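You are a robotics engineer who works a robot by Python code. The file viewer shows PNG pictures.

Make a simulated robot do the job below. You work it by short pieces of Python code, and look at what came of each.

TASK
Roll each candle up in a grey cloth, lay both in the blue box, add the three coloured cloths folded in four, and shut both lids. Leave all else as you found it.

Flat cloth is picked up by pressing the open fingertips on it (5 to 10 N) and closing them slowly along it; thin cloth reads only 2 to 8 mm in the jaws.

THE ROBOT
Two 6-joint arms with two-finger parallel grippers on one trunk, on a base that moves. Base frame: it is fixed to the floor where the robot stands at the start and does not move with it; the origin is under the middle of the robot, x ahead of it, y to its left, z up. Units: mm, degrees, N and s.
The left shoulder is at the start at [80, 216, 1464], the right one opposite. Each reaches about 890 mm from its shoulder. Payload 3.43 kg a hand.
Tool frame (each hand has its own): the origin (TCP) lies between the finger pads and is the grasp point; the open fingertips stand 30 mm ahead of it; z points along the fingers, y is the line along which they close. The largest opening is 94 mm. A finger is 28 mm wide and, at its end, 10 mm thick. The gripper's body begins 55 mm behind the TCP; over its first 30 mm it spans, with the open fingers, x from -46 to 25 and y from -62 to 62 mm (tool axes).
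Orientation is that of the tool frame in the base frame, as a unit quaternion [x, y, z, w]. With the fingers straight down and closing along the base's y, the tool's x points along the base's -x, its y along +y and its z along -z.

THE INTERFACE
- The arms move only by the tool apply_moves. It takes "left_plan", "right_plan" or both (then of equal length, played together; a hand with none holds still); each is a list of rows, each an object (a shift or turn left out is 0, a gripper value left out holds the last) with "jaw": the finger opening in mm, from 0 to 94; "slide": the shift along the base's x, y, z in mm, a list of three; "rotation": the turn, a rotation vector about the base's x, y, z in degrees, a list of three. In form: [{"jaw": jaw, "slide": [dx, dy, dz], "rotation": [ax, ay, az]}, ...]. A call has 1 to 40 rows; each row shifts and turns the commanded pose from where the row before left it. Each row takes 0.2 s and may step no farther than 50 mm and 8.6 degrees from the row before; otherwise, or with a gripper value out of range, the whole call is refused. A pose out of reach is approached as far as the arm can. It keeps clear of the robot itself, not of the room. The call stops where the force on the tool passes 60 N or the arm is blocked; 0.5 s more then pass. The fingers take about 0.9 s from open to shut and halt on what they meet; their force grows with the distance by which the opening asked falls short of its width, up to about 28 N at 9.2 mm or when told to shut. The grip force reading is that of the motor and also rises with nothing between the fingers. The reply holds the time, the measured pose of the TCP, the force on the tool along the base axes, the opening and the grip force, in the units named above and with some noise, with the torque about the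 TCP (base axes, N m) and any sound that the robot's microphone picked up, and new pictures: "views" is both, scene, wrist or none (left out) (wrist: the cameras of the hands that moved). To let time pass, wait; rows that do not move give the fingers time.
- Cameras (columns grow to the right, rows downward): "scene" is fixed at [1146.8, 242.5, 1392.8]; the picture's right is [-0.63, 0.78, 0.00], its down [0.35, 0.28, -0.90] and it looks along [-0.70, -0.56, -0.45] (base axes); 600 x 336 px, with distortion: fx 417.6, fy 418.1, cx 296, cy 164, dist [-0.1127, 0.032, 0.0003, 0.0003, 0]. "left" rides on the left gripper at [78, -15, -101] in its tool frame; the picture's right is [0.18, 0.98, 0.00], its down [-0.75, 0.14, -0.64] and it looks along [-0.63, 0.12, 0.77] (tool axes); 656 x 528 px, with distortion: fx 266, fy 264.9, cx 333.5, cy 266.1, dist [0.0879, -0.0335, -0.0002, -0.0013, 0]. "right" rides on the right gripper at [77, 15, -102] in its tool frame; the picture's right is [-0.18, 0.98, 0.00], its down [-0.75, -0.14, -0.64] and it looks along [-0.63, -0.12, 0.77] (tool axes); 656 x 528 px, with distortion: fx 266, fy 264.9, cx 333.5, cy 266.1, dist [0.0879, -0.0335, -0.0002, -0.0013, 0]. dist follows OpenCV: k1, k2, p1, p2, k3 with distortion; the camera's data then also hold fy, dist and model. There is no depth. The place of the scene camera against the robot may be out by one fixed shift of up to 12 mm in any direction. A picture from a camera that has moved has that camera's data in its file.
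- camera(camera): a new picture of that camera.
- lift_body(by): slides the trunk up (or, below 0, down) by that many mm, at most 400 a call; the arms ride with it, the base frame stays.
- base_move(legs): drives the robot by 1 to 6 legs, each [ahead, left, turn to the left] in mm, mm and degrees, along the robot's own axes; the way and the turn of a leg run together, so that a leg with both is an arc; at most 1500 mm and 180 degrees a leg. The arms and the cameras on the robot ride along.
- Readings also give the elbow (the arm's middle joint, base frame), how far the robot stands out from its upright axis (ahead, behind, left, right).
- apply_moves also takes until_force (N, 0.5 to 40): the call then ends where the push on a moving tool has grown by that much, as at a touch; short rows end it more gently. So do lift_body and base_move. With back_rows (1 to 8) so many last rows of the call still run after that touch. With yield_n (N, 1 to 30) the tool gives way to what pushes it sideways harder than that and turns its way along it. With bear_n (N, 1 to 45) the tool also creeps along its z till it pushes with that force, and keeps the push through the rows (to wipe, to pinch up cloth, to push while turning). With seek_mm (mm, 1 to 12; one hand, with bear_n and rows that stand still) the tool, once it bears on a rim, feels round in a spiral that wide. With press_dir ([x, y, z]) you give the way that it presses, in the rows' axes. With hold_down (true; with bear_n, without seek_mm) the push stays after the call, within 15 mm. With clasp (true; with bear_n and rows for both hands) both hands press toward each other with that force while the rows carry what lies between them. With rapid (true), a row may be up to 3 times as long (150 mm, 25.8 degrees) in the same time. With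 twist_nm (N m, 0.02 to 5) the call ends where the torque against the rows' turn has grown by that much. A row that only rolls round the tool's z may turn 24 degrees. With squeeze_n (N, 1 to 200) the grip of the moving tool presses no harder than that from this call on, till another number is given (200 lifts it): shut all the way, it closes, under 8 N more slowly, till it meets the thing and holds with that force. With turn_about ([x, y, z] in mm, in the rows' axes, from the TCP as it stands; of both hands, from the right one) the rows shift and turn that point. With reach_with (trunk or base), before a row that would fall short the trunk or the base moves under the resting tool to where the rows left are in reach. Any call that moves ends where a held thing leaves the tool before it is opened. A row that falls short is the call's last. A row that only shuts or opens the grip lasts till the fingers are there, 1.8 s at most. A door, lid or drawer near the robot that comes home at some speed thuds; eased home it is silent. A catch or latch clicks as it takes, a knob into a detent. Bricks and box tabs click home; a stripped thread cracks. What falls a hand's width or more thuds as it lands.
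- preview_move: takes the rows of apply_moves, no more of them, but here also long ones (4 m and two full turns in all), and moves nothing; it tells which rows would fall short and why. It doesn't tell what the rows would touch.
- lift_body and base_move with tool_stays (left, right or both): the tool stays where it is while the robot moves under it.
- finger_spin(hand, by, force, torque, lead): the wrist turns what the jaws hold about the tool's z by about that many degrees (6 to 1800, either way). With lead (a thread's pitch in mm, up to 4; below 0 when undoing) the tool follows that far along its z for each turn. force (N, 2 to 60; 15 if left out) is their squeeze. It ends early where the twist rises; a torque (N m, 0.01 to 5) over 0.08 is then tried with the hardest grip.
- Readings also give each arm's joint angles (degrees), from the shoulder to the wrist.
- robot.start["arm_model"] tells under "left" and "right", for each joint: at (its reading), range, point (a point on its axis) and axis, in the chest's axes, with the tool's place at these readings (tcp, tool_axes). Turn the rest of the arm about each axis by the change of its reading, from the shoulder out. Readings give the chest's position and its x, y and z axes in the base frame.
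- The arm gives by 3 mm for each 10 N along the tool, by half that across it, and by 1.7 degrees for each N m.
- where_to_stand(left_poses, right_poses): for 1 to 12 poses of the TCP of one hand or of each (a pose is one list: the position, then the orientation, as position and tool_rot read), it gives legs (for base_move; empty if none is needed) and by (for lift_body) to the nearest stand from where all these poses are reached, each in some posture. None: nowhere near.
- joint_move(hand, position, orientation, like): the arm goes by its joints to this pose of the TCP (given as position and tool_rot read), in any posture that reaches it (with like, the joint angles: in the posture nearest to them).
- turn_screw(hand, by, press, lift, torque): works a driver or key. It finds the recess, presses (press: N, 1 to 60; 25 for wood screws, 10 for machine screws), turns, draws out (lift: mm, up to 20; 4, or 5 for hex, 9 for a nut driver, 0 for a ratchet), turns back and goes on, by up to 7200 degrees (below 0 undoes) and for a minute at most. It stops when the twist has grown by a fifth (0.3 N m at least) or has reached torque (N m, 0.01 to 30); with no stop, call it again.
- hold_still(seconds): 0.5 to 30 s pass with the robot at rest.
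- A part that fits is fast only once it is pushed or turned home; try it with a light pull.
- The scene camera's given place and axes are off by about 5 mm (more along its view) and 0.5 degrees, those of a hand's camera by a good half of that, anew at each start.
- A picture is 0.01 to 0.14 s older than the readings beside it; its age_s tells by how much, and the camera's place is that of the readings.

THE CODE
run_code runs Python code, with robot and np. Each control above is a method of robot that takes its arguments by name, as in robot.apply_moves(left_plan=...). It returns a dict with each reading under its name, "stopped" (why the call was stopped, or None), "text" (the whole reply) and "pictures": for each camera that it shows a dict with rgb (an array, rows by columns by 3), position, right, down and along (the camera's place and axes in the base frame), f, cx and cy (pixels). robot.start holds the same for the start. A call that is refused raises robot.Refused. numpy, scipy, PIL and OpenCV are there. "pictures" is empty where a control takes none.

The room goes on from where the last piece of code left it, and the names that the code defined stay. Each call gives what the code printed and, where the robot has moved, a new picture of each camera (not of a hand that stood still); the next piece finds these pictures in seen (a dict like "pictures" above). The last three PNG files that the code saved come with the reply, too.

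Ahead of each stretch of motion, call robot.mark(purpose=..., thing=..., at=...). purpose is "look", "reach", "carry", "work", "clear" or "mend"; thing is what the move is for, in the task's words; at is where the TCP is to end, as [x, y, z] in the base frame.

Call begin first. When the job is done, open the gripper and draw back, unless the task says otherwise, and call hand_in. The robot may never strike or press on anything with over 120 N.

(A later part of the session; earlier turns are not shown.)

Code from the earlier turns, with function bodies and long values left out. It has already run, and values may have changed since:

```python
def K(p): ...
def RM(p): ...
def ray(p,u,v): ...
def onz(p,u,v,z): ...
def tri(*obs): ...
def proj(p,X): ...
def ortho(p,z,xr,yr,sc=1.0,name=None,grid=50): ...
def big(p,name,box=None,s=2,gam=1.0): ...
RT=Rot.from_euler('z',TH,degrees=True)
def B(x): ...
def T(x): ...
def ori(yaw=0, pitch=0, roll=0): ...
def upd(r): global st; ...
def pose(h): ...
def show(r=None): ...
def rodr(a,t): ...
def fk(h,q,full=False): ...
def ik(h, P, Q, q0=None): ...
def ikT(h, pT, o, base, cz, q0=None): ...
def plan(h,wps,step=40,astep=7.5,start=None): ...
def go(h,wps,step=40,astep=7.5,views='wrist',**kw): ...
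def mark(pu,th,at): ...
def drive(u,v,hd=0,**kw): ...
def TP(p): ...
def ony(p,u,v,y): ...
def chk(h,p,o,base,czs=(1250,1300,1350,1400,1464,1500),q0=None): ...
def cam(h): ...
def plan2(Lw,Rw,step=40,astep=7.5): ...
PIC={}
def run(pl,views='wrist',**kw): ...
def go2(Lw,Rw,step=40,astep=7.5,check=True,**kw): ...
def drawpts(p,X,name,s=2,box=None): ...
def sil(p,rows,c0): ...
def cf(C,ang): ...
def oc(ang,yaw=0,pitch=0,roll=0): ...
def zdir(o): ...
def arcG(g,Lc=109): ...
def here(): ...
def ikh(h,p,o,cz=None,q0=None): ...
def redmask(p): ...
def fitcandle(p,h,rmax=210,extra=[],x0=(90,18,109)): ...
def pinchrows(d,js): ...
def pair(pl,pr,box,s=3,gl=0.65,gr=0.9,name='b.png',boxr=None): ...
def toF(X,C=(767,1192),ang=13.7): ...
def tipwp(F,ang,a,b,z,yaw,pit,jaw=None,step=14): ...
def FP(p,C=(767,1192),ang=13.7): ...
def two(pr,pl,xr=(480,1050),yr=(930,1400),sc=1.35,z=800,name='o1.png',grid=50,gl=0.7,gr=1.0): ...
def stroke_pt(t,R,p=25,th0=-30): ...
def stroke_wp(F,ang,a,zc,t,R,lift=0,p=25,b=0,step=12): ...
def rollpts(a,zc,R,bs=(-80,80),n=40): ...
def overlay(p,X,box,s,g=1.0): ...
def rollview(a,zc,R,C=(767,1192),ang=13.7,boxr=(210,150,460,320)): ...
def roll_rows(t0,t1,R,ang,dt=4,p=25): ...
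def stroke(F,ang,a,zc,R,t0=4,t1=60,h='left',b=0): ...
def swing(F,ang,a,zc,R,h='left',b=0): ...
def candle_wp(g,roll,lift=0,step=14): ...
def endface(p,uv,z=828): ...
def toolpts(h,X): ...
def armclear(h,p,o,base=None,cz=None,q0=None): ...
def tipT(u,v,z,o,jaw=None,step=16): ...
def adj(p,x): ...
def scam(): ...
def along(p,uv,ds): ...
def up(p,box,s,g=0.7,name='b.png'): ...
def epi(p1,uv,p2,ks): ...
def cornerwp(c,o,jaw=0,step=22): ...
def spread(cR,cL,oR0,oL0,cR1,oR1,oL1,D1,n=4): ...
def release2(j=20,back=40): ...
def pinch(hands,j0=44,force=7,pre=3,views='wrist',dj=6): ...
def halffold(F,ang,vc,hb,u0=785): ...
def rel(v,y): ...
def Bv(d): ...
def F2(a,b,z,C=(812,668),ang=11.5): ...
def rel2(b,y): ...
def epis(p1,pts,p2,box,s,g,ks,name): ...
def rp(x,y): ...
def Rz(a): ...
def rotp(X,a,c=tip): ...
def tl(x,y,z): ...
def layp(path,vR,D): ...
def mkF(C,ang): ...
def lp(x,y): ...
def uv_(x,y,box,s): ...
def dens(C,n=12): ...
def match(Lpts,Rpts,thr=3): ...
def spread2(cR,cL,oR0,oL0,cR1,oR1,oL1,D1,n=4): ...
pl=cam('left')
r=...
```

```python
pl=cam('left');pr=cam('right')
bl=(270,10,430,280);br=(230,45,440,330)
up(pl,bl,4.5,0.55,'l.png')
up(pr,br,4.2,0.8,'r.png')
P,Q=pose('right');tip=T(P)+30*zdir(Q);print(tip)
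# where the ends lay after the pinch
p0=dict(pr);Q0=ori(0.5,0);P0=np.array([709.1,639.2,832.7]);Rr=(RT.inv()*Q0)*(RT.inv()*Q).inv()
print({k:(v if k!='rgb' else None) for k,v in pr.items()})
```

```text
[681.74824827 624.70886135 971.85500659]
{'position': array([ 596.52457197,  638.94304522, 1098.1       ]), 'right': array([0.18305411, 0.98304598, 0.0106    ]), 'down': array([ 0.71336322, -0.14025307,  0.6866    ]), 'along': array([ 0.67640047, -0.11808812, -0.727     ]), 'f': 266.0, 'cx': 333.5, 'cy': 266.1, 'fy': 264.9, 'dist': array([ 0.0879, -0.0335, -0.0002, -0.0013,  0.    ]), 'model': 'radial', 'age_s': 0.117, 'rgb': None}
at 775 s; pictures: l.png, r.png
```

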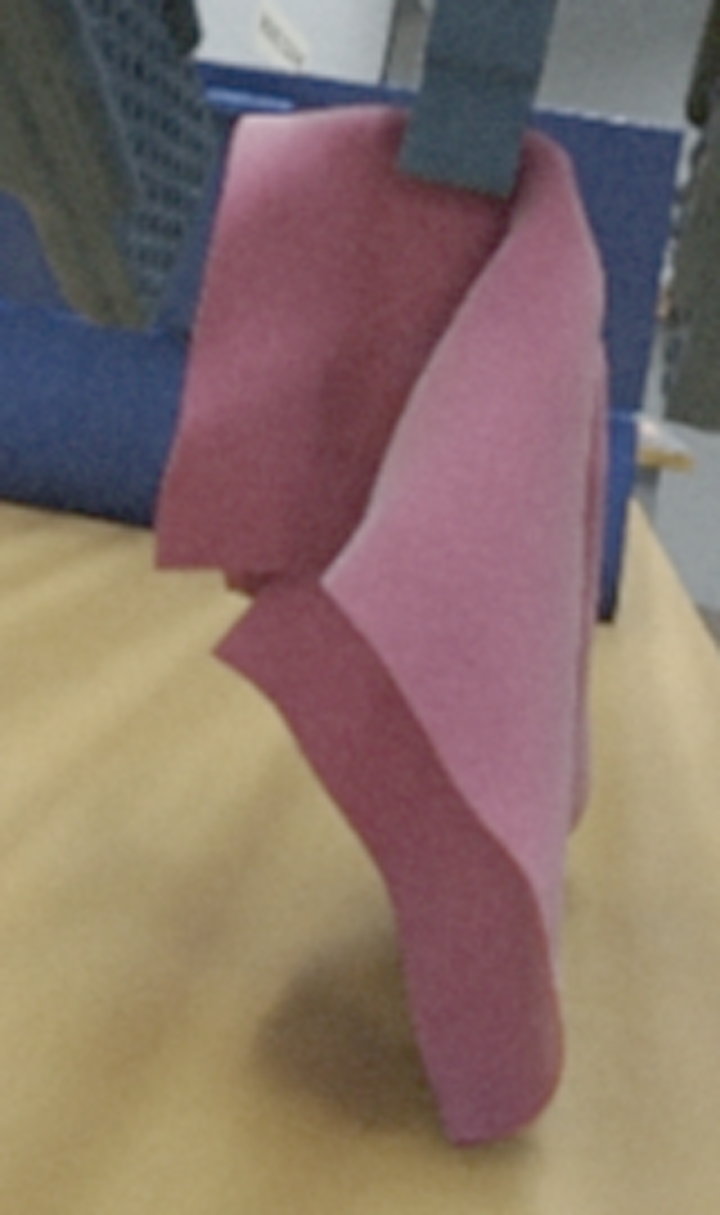

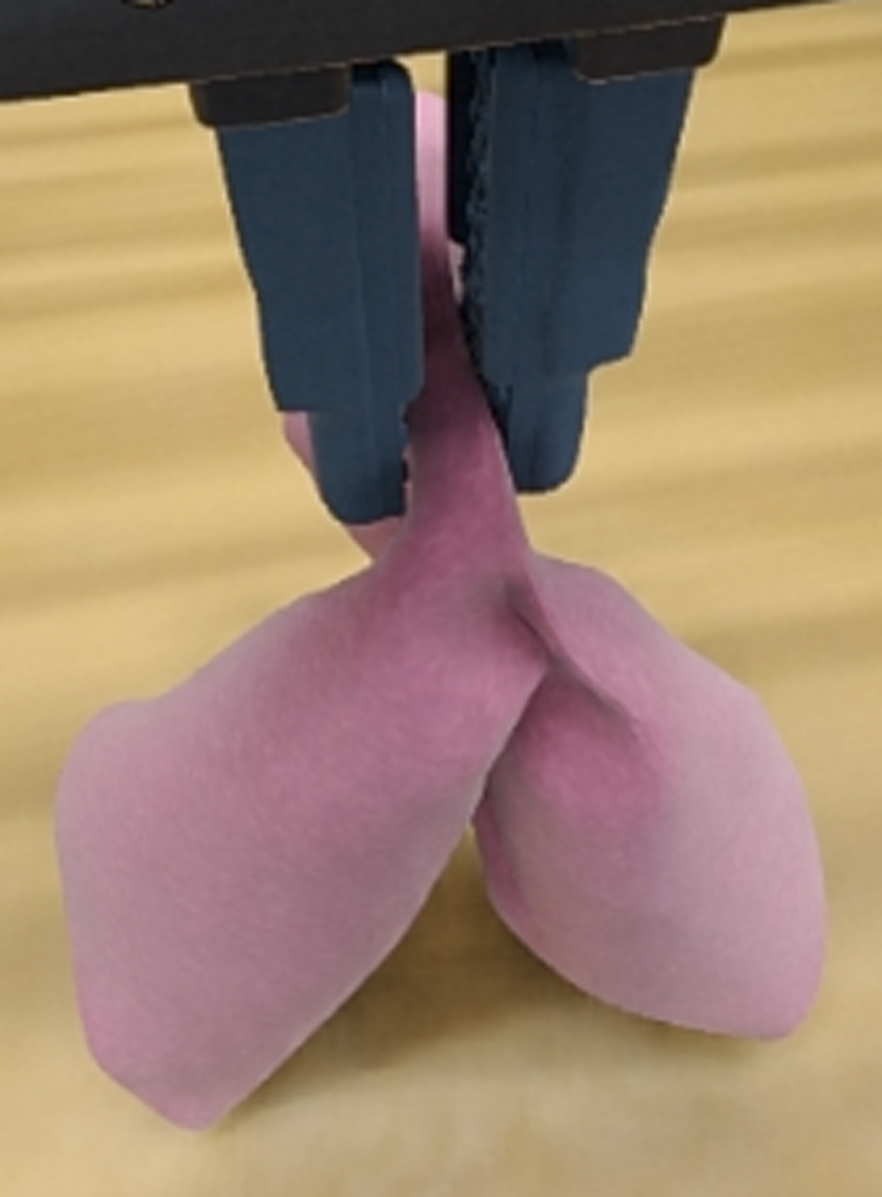

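```python
mark('mend','pink cloth (inner layer slipped; take a corner again)',[800,600,1100])
r=go2([([800,790,985],oc(-90,0,62),40)],[([800,600,1100],ori(82,14,4),0,20)])
if r:
    pl,pr=PIC['left'],PIC['right']
    pair(pl,pr,(160,20,500,320),2.5)
```

```text
t 777.9 stopped None
  left T [800.4 789.6 984.5] z [-0.   -0.88 -0.47] y [ 1.  0. -0.] F [ 0.8 -0.2  1.7] w 40.4 g 0.0 q [15.7, 15.2, 0.0, 66.6, 59.5, -99.8, -104.7]
  right T [ 800.2  600.2 1099.7] z [ 0.24  0.07 -0.97] y [-0.96  0.16 -0.23] F [ 1.1 -1.7  1.1] w 10.3 g 23.2 q [-23.9, 13.3, 0.0, 109.0, -2.0, -107.9, -58.1]
  base T [298.7 634.6] -0.1 chest z 1503.8
at 779 s; pictures: scene, right, left, b.png
```

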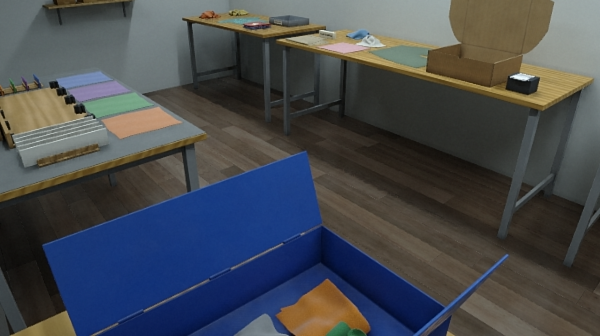

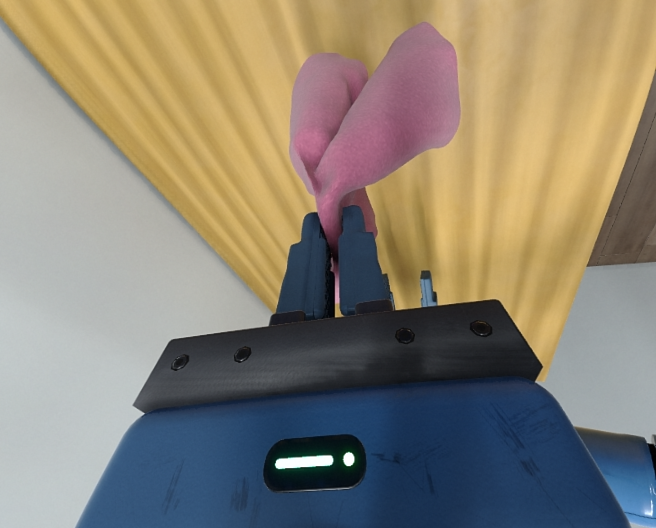

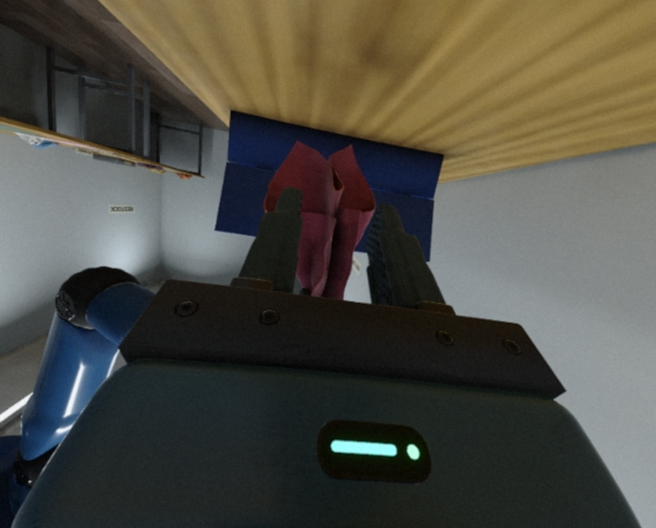

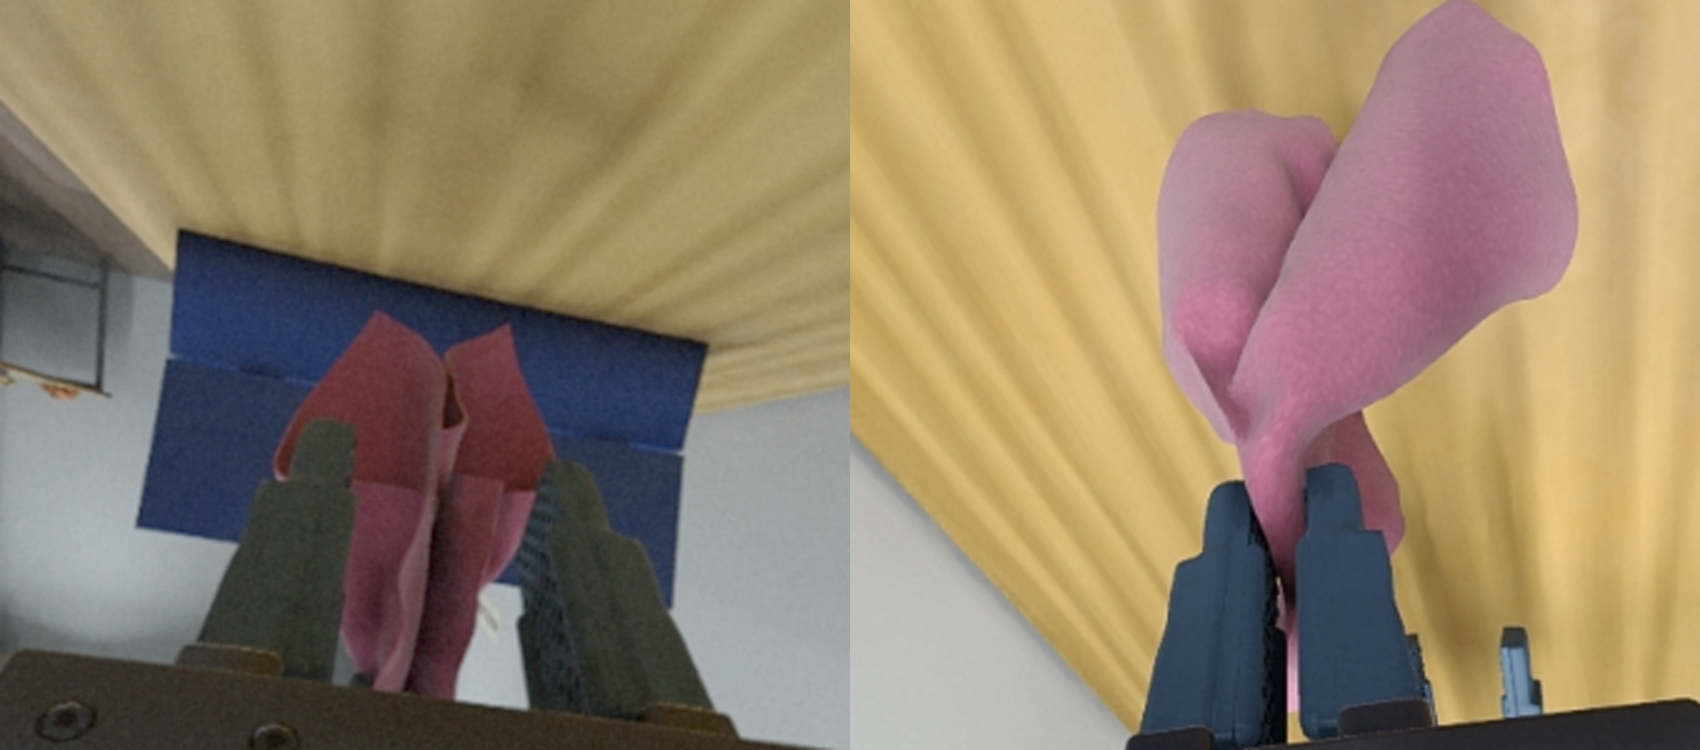

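```python
ims=[cam('left') for i in range(4)]
pl=dict(ims[0]);pl['rgb']=np.mean([i['rgb'] for i in ims],0).astype(np.uint8)
pr=cam('right');show()
bl=(250,125,400,305)
up(pl,bl,7,0.5,'l.png')
P,Q=pose('right');tip=T(P)+30*zdir(Q);print(tip)
```

```text
t 777.9 stopped None
  left T [800.4 789.6 984.5] z [-0.   -0.88 -0.47] y [ 1.  0. -0.] F [ 0.8 -0.2  1.7] w 40.4 g 0.0 q [15.7, 15.2, 0.0, 66.6, 59.5, -99.8, -104.7]
  right T [ 800.2  600.2 1099.7] z [ 0.24  0.07 -0.97] y [-0.96  0.16 -0.23] F [ 1.1 -1.7  1.1] w 10.3 g 23.2 q [-23.9, 13.3, 0.0, 109.0, -2.0, -107.9, -58.1]
  base T [298.7 634.6] -0.1 chest z 1503.8
[ 807.4291819   602.4071827  1070.66351372]
at 781 s; pictures: l.png
```

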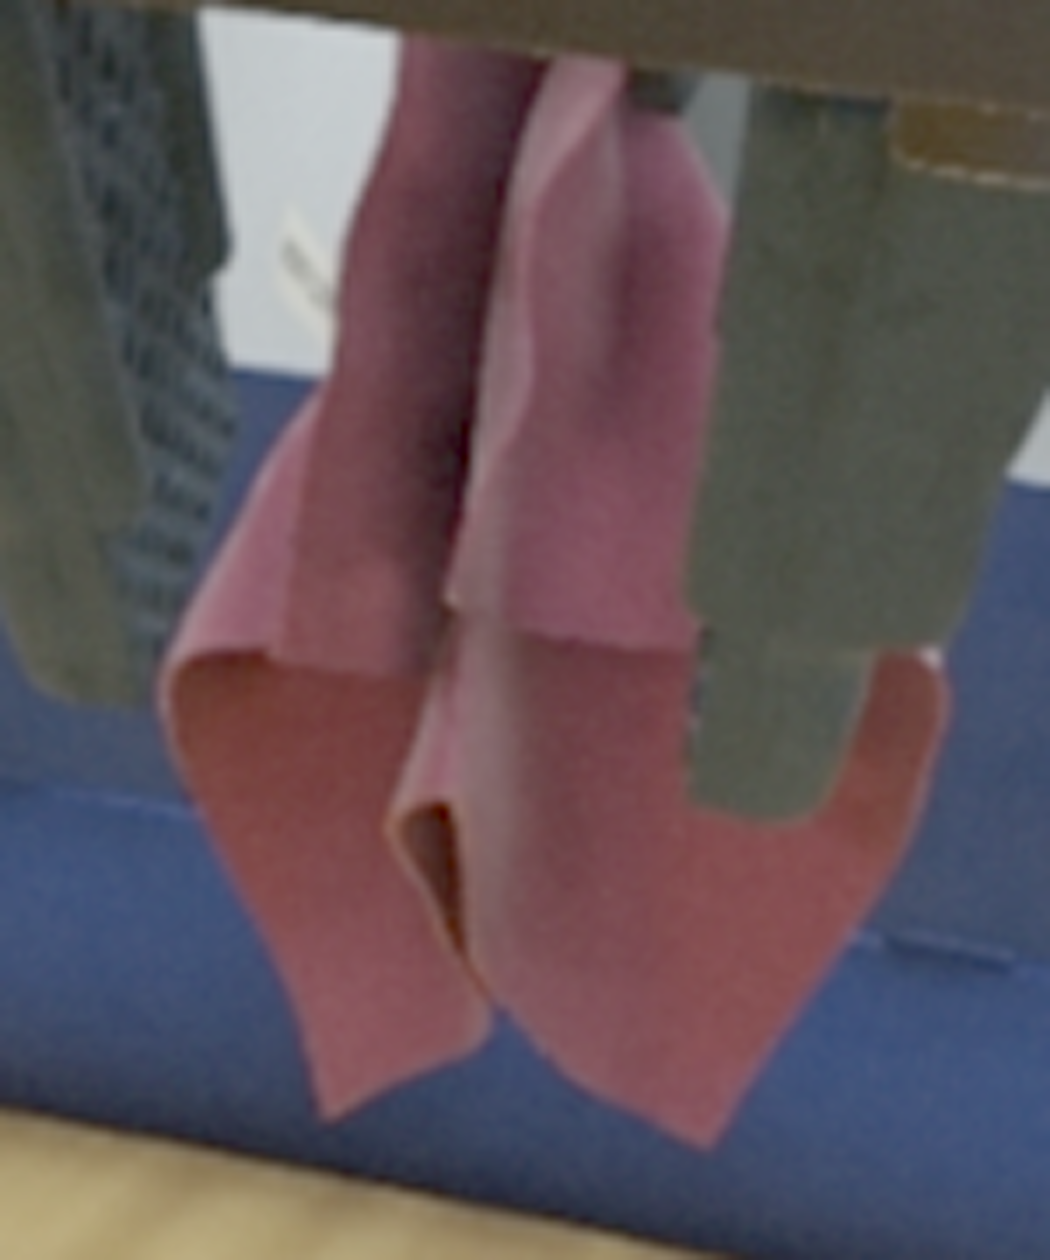

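```python
def campose(p,h,P0,Q0):
    P,Q=pose(h);Rr=(RT.inv()*Q0)*(RT.inv()*Q).inv();q=dict(p)
    q['position']=np.array(P0)+Rr.apply(p['position']-T(P))
    for k in('right','down','along'): q[k]=Rr.apply(p[k])
    return q
p0=campose(pr,'right',[709.1,639.2,832.7],ori(0.5,0.5))
for nm,(x,y,z) in dict(Rtop=(215,311,805),Rlow=(203,303,802),Rmid=(120,187,803),Rnear=(73,159,815),Ltop=(509,274,805),Llow=(516,271,802),Lmid=(553,125,805),Lnear=(600,47,812),fingR=(310,212,803),fingL=(354,206,803)).items():
    print(nm,onz(p0,x,y,z).round(1))
# corners now, from the left camera, at plausible depths
for nm,pt in dict(topnear=(450,605),topfar=(272,662),lowfar=(330,1120),lownear=(708,1148),innercrest=(395,820)).items():
    o,d=ray(pl,*uv_(*pt,bl,7))
    print(nm,[(o+d*(v-o[1])/d[1]).round().tolist() for v in (680,660,640,620,600)])
```

```text
Rtop [765.5 542.  805. ]
Rlow [758.7 535.3 802. ]
Rmid [670.3 539.2 803. ]
Rnear [652.6 539.5 815. ]
Ltop [765.1 742.8 805. ]
Llow [766.2 748.5 802. ]
Lmid [677.7 739.9 805. ]
Lnear [651.7 742.9 812. ]
fingR [699.4 628.3 803. ]
fingL [700.2 652.5 803. ]
topnear [[810.0, 680.0, 970.0], [812.0, 660.0, 970.0], [814.0, 640.0, 971.0], [816.0, 620.0, 971.0], [818.0, 600.0, 972.0]]
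topfar [[831.0, 680.0, 959.0], [835.0, 660.0, 959.0], [839.0, 640.0, 959.0], [842.0, 620.0, 958.0], [846.0, 600.0, 958.0]]
lowfar [[815.0, 680.0, 909.0], [817.0, 660.0, 905.0], [819.0, 640.0, 900.0], [821.0, 620.0, 895.0], [824.0, 600.0, 891.0]]
lownear [[771.0, 680.0, 915.0], [770.0, 660.0, 910.0], [768.0, 640.0, 906.0], [767.0, 620.0, 902.0], [766.0, 600.0, 898.0]]
innercrest [[813.0, 680.0, 943.0], [815.0, 660.0, 942.0], [817.0, 640.0, 940.0], [819.0, 620.0, 938.0], [821.0, 600.0, 936.0]]
at 781 s; pictures: none, as the robot has not moved
```

```python
plA=pl
oL=oc(-90,0,64)
mark('mend','pink cloth corner',[808,665,995])
r=go2([(np.array([807,692,1004.])-30*zdir(oL),oL,28,25)],None)
ims=[cam('left') for i in range(3)]
pl=dict(ims[0]);pl['rgb']=np.mean([i['rgb'] for i in ims],0).astype(np.uint8)
bl2=(230,40,430,300)
up(pl,bl2,5,0.5,'l.png')
```

```text
t 782.4 stopped None
  left T [ 807.   718.8 1017.4] z [ 0.   -0.9  -0.44] y [1. 0. 0.] F [-1.3  0.3  3.5] w 28.3 g 0.0 q [6.8, 12.8, 0.0, 74.8, 63.4, -95.0, -95.5]
  right T [ 800.   600.1 1099.7] z [ 0.24  0.07 -0.97] y [-0.96  0.16 -0.23] F [ 0.1 -1.1  1.1] w 10.3 g 22.8 q [-24.0, 13.3, 0.0, 109.0, -2.0, -107.9, -58.0]
  base T [298.7 634.6] -0.1 chest z 1503.8
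at 783 s; pictures: scene, left, l.png
```

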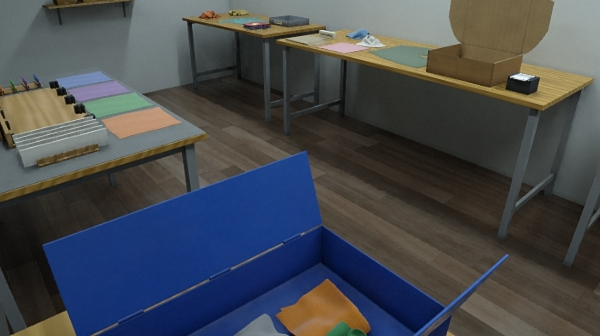

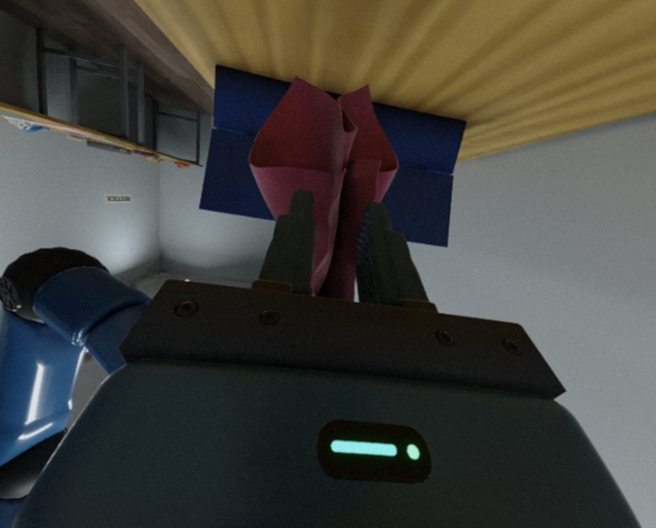

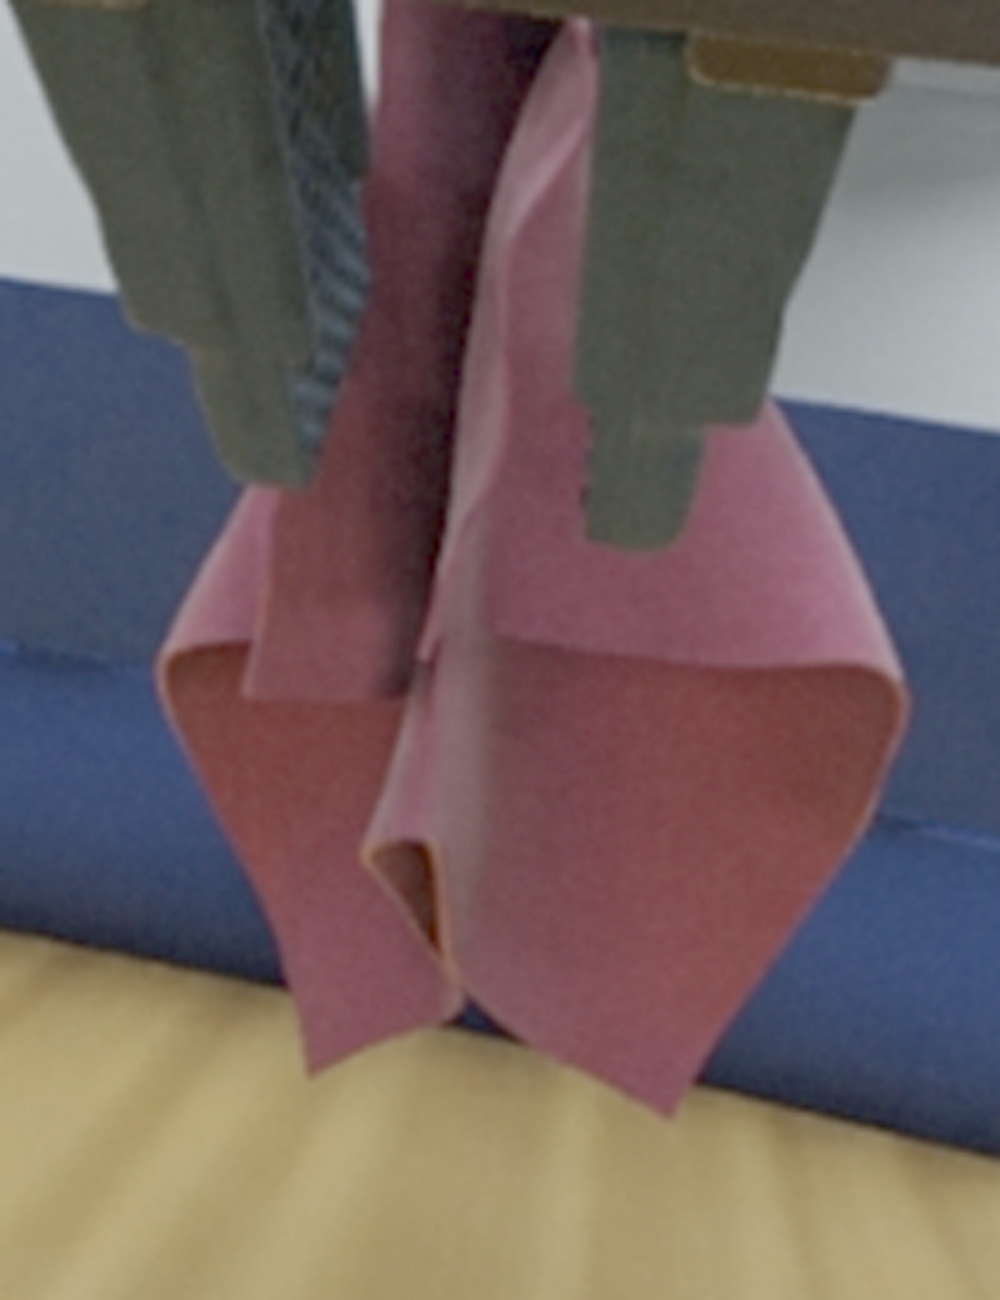

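```python
for nm,a,b in [('topnear',(450,605),(424,658)),('topfar',(272,662),(247,695)),('lowfar',(330,1120),(310,1076)),('lownear',(708,1148),(671,1116)),('inner',(395,820),(366,853))]:
    print(nm,tri((plA,*uv_(*a,bl,7)),(pl,*uv_(*b,bl2,5))))
```

```text
topnear (array([812.8, 654.1, 970.4]), [0.1, 0.1])
topfar (array([839.8, 634.5, 958.5]), [0.2, 0.2])
lowfar (array([832.2, 540.6, 877.2]), [1.4, 1.4])
lownear (array([762.7, 543.4, 885.5]), [0.9, 0.9])
inner (array([819.3, 624.1, 938.6]), [0.6, 0.6])
at 783 s; pictures: none, as the robot has not moved
```

```python
tL=np.array([808.5,632,981.])
r=go2([(tL-30*zdir(oL),oL,22,15),(None,None,0),(None,None,0),(None,None,0)],None)
pl=PIC['left']
up(pl,(220,40,440,300),4.5,0.5,'l.png')
```

```text
t 785.2 stopped None
  left T [808.  659.6 994.3] z [ 0.   -0.9  -0.43] y [ 1. -0.  0.] F [0.9 0.3 3.5] w 6.3 g 28.0 q [-0.9, 13.4, 0.0, 69.3, 64.8, -86.1, -96.5]
  right T [ 800.   600.2 1099.7] z [ 0.24  0.07 -0.97] y [-0.96  0.16 -0.23] F [ 0.1 -1.1  1. ] w 10.3 g 23.5 q [-24.0, 13.3, 0.0, 109.0, -2.0, -107.9, -58.0]
  base T [298.7 634.6] -0.1 chest z 1503.8
at 786 s; pictures: scene, left, l.png
```

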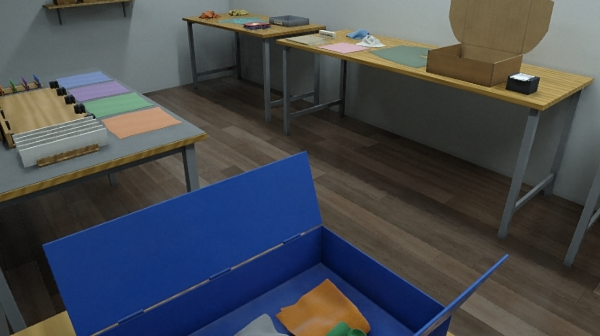

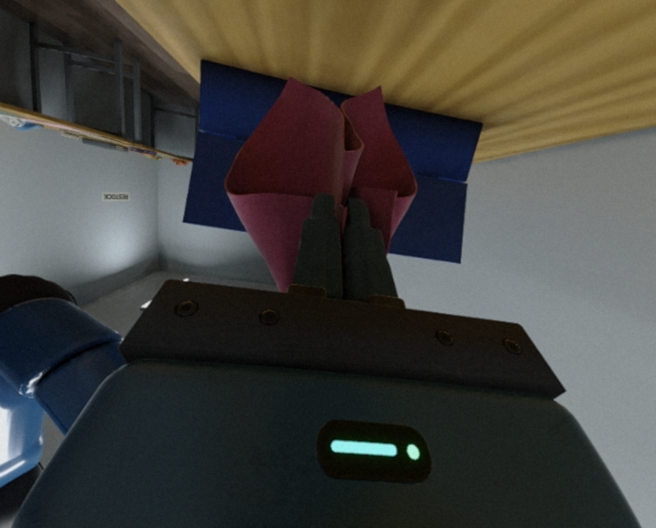

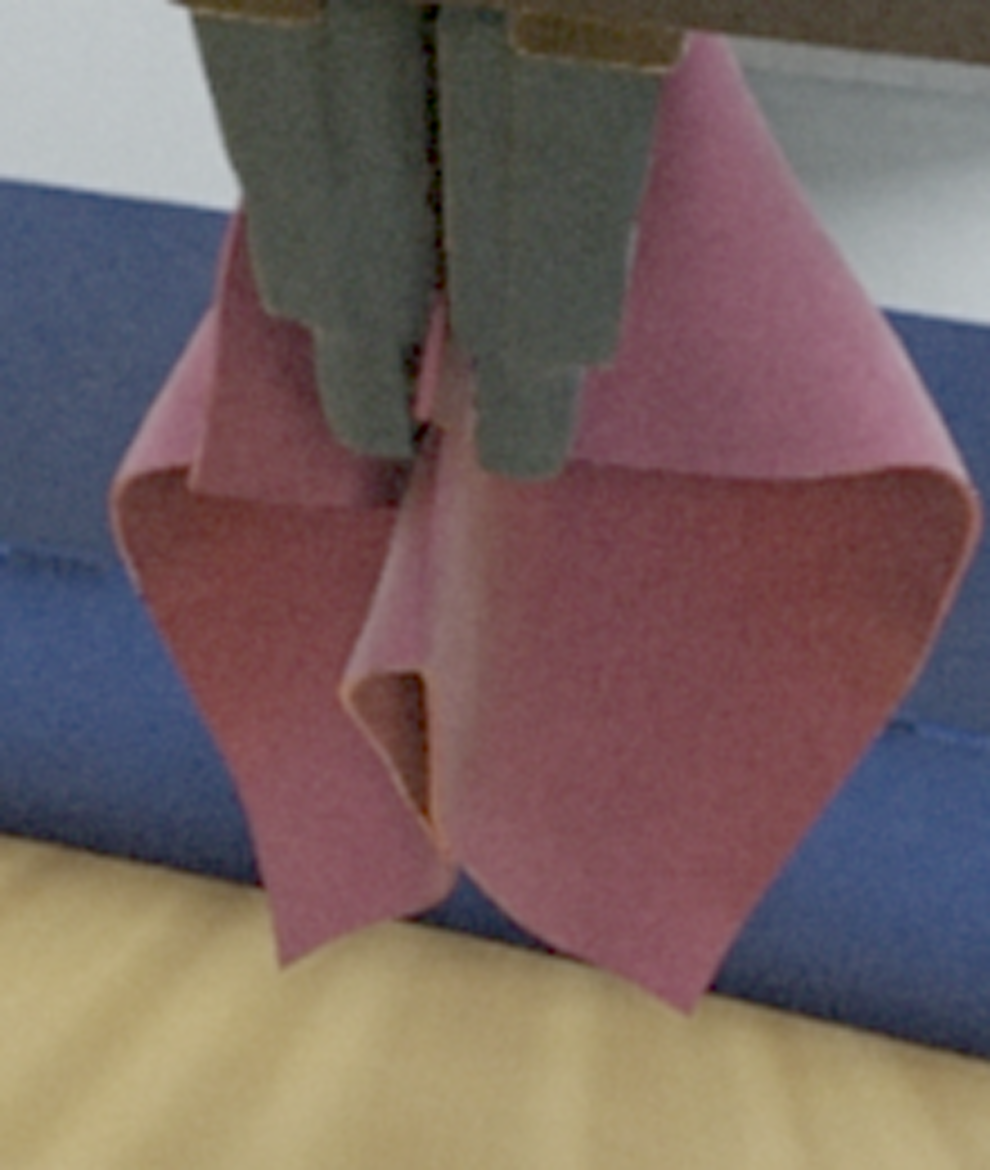

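```python
mark('mend','pink cloth (hang it from a corner)',[850,830,1165])
o1=ori(-90,6,-38)
Lw=[cornerwp([822,700,1050],o1,0,20),cornerwp([826,712,1075],ori(-90,8,-32),0,14)]
Rw=[(None,None,0),(None,None,0)]
Lw+=[cornerwp([828,716,1082],ori(-90,8,-31),0),cornerwp([830,720,1088],ori(-90,9,-30),0),cornerwp([838,745,1112],ori(-90,11,-26),0,16),cornerwp([855,810,1140],ori(-90,14,-20),0,22)]
Rw+=[(None,None,30),([798,596,1106],None,36),([790,570,1115],ori(85,12,8),40,20),([810,600,1050],oc(90,0,-30),40,30)]
r=go2(Lw,Rw,views='none')
if r:
    oR=oc(90,0,-60);print(zdir(oR),armclear('right',[835,630,975],oR))
    r=go2(None,[([835,630,975],oR,40)])
    pl=cam('left');pr=PIC['right']
    pair(pl,pr,(130,0,530,330),2.1)
```

```text
PREVIEW: right hand would fall short: row 16, 17, 19 (row 16: joint 5 at its end (1 is at the shoulder); short by 4.0 mm and 4.0 degrees; no clear posture reaches the last pose from here; it does with the base -71.0 mm ahead and 71.0 to the left; it does with the tool turned by [-3.0, -13.0, 7.0] degrees about the base axes; with reach_with the robot looks for a place from which the rows are in reach)
at 786 s; pictures: scene
```

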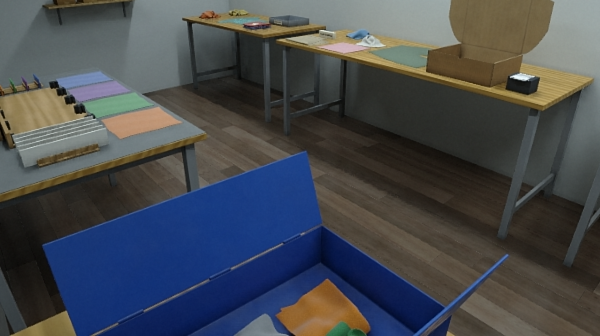

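```python
Rw[-1]=([810,600,1050],oc(88,0,32),40,30)
Rw[-2]=([790,570,1112],ori(85,14,12),40,20)
oR=oc(88,0,60);print(zdir(oR),armclear('right',[835,630,975],oR))
Lw.append(Lw[-1]);Rw.append(([835,630,975],oR,40))
r=go2(Lw,Rw)
if r:
    pl=PIC['left'];pr=PIC['right']
    pair(pl,pr,(130,0,530,330),2.1)
```

```text
[ 0.03022385  0.86549784 -0.5       ] {'err': 0.0, 'clear': 131, 'elbow': [524.0, 430.0, 1170.0], 'q': [-4.0, 18.0, 62.0, 61.0, -80.0, -96.0]}
t 790.4 stopped None
  left T [ 849.5  832.  1161.7] z [ 0.24 -0.33 -0.91] y [0.97 0.09 0.23] F [-0.4  0.6  1.2] w 6.3 g 28.0 q [6.4, 19.7, 0.0, 110.0, 22.8, -115.3, -81.4]
  right T [834.8 629.5 974.3] z [ 0.03  0.87 -0.5 ] y [-1.    0.03 -0.  ] F [ 1.6 -0.3  1.5] w 40.2 g 0.0 q [-4.0, 17.8, 0.0, 61.8, 61.2, -79.8, -96.4]
  base T [298.8 634.6] -0.1 chest z 1503.8
at 791 s; pictures: scene, right, left, b.png
```

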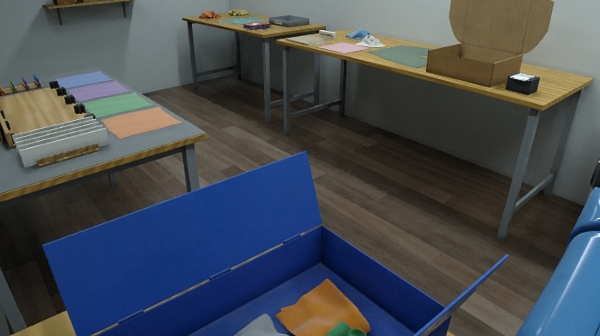

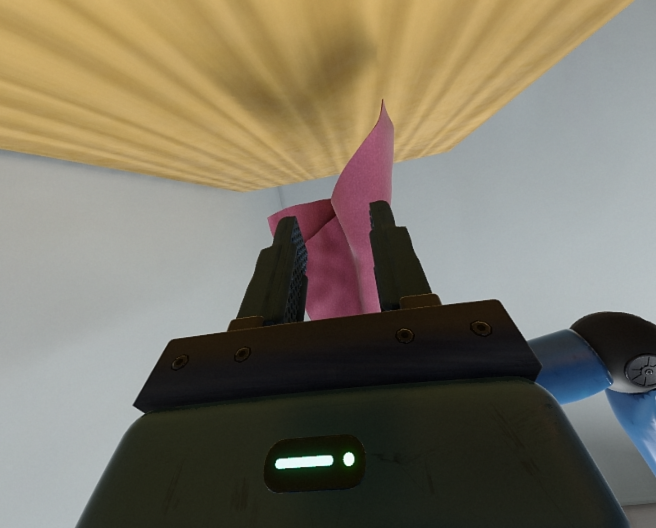

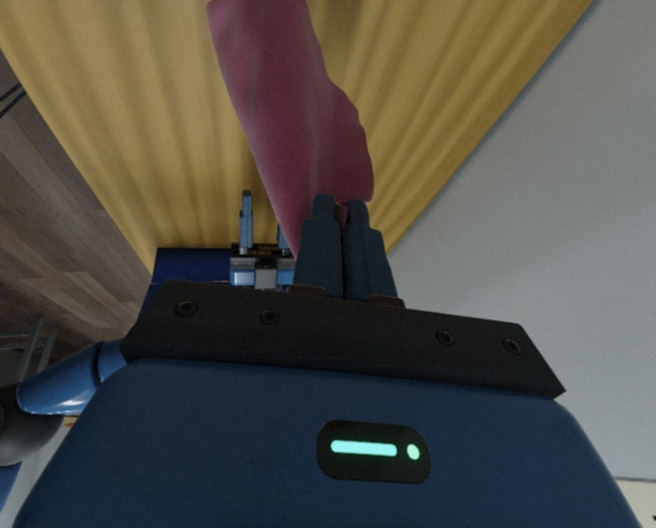

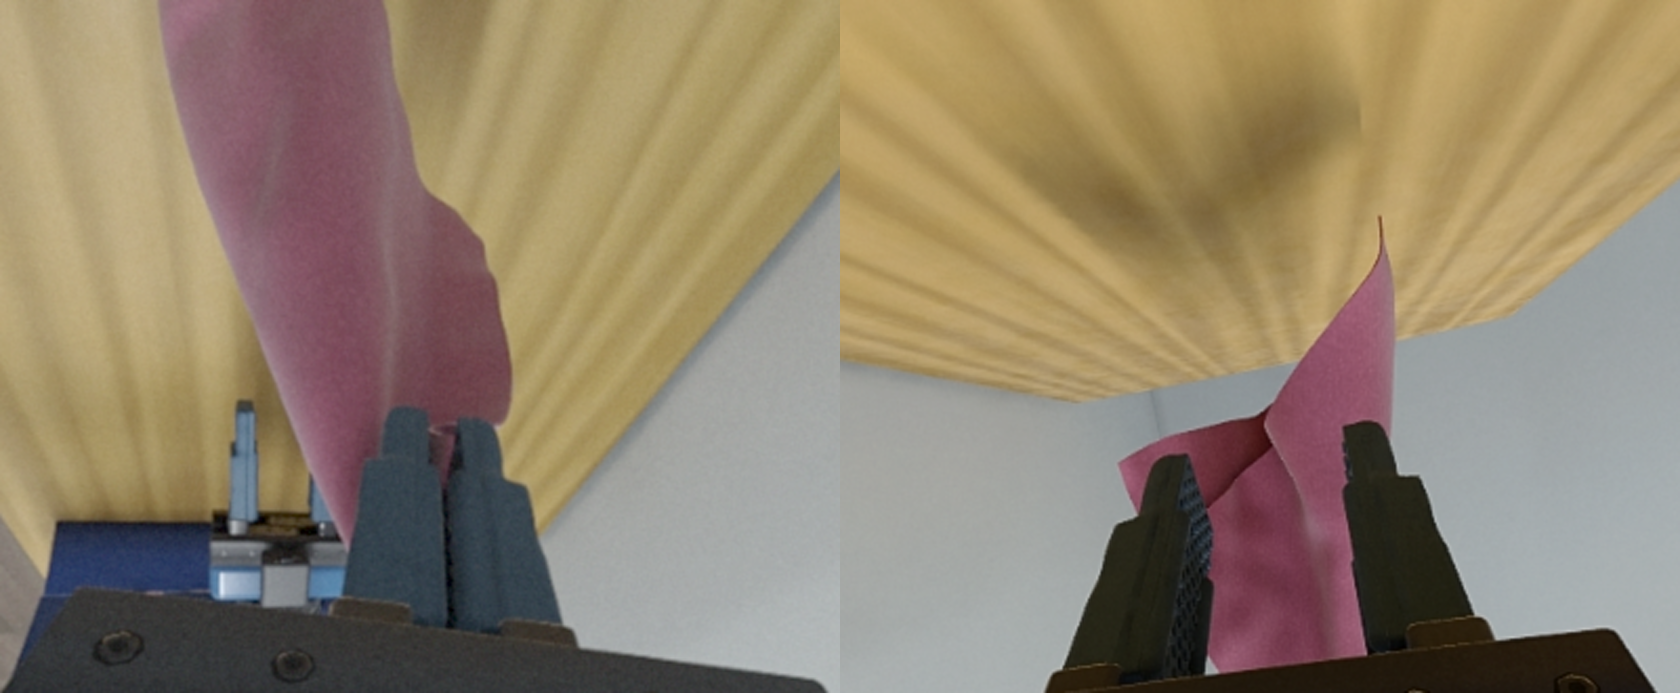

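```python
pl=cam('left');pr=cam('right')
br=(250,90,420,330);bl=(190,0,400,290)
up(pr,br,5,0.75,'r.png');up(pl,bl,4,0.55,'l.png')
P,Q=pose('left');tip=T(P)+30*zdir(Q);print(tip)
for nm,pt in dict(far=(268,218),hid=(300,243),low=(382,99)).items():
    o,d=ray(pr,*pt)
    print(nm,[((o+d*(v-o[1])/d[1]).round().tolist(),round(np.linalg.norm(o+d*(v-o[1])/d[1]-tip))) for v in (720,750,780,810,840,870)])
```

```text
[ 856.79746272  822.1672248  1134.28842661]
far [([896.0, 720.0, 947.0], 217), ([908.0, 750.0, 946.0], 208), ([919.0, 780.0, 944.0], 204), ([930.0, 810.0, 943.0], 205), ([941.0, 840.0, 941.0], 211), ([952.0, 870.0, 940.0], 222)]
hid [([874.0, 720.0, 971.0], 193), ([882.0, 750.0, 973.0], 178), ([890.0, 780.0, 975.0], 168), ([898.0, 810.0, 977.0], 163), ([906.0, 840.0, 979.0], 164), ([913.0, 870.0, 981.0], 171)]
low [([795.0, 720.0, 879.0], 282), ([792.0, 750.0, 868.0], 283), ([789.0, 780.0, 857.0], 288), ([786.0, 810.0, 847.0], 297), ([783.0, 840.0, 836.0], 308), ([780.0, 870.0, 825.0], 322)]
at 794 s; pictures: r.png, l.png
```

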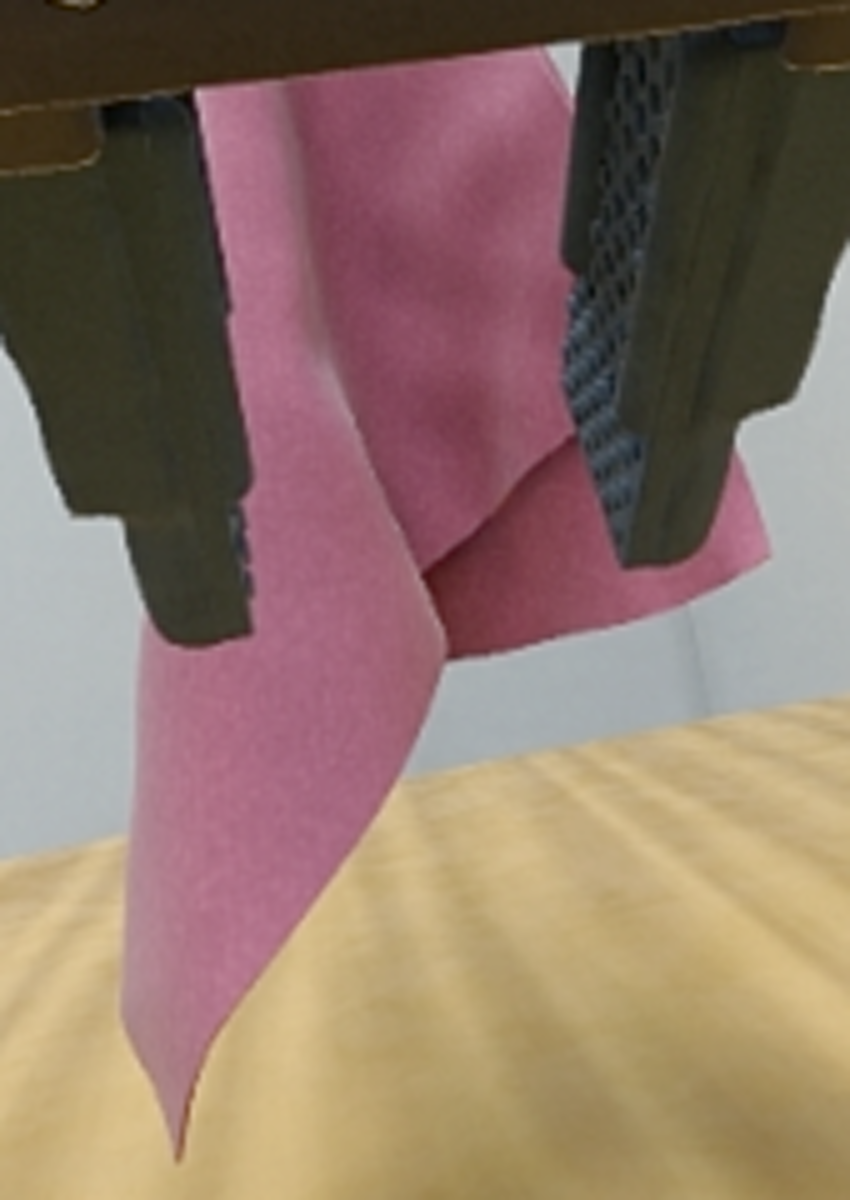

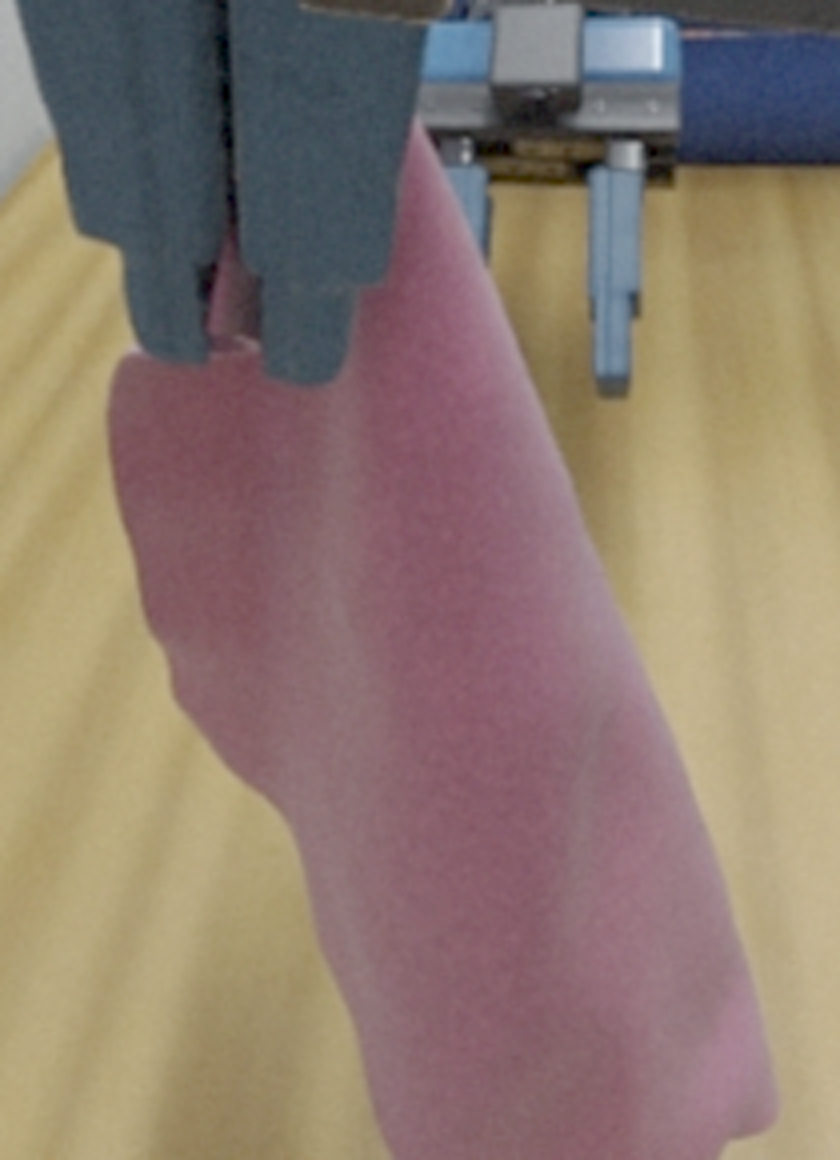

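```python
o2=ori(-168,15,-18)
mark('mend','pink cloth next corner',[830,660,990])
r=go2([(tip-30*zdir(o2),o2,0)],[([830,650,990],oc(90,0,62),44)],astep=6)
if r:
    pl=cam('left');pr=cam('right')
    pair(pl,pr,(130,0,530,330),2.1)
```

```text
t 797.7 stopped None
  left T [ 848.7  831.1 1162.9] z [ 0.26 -0.3  -0.92] y [ 0.2  -0.91  0.35] F [-1.1 -0.1  1.8] w 6.3 g 28.1 q [5.6, 19.3, 0.0, 111.0, 21.0, -115.1, -159.9]
  right T [829.8 650.3 990.2] z [ 0.    0.88 -0.47] y [-1.  0.  0.] F [ 1.   0.6 -0.1] w 44.2 g 0.0 q [-6.2, 17.6, 0.0, 64.2, 62.7, -80.4, -94.2]
  base T [298.7 634.6] -0.1 chest z 1503.8
at 799 s; pictures: scene, right, left, b.png
```

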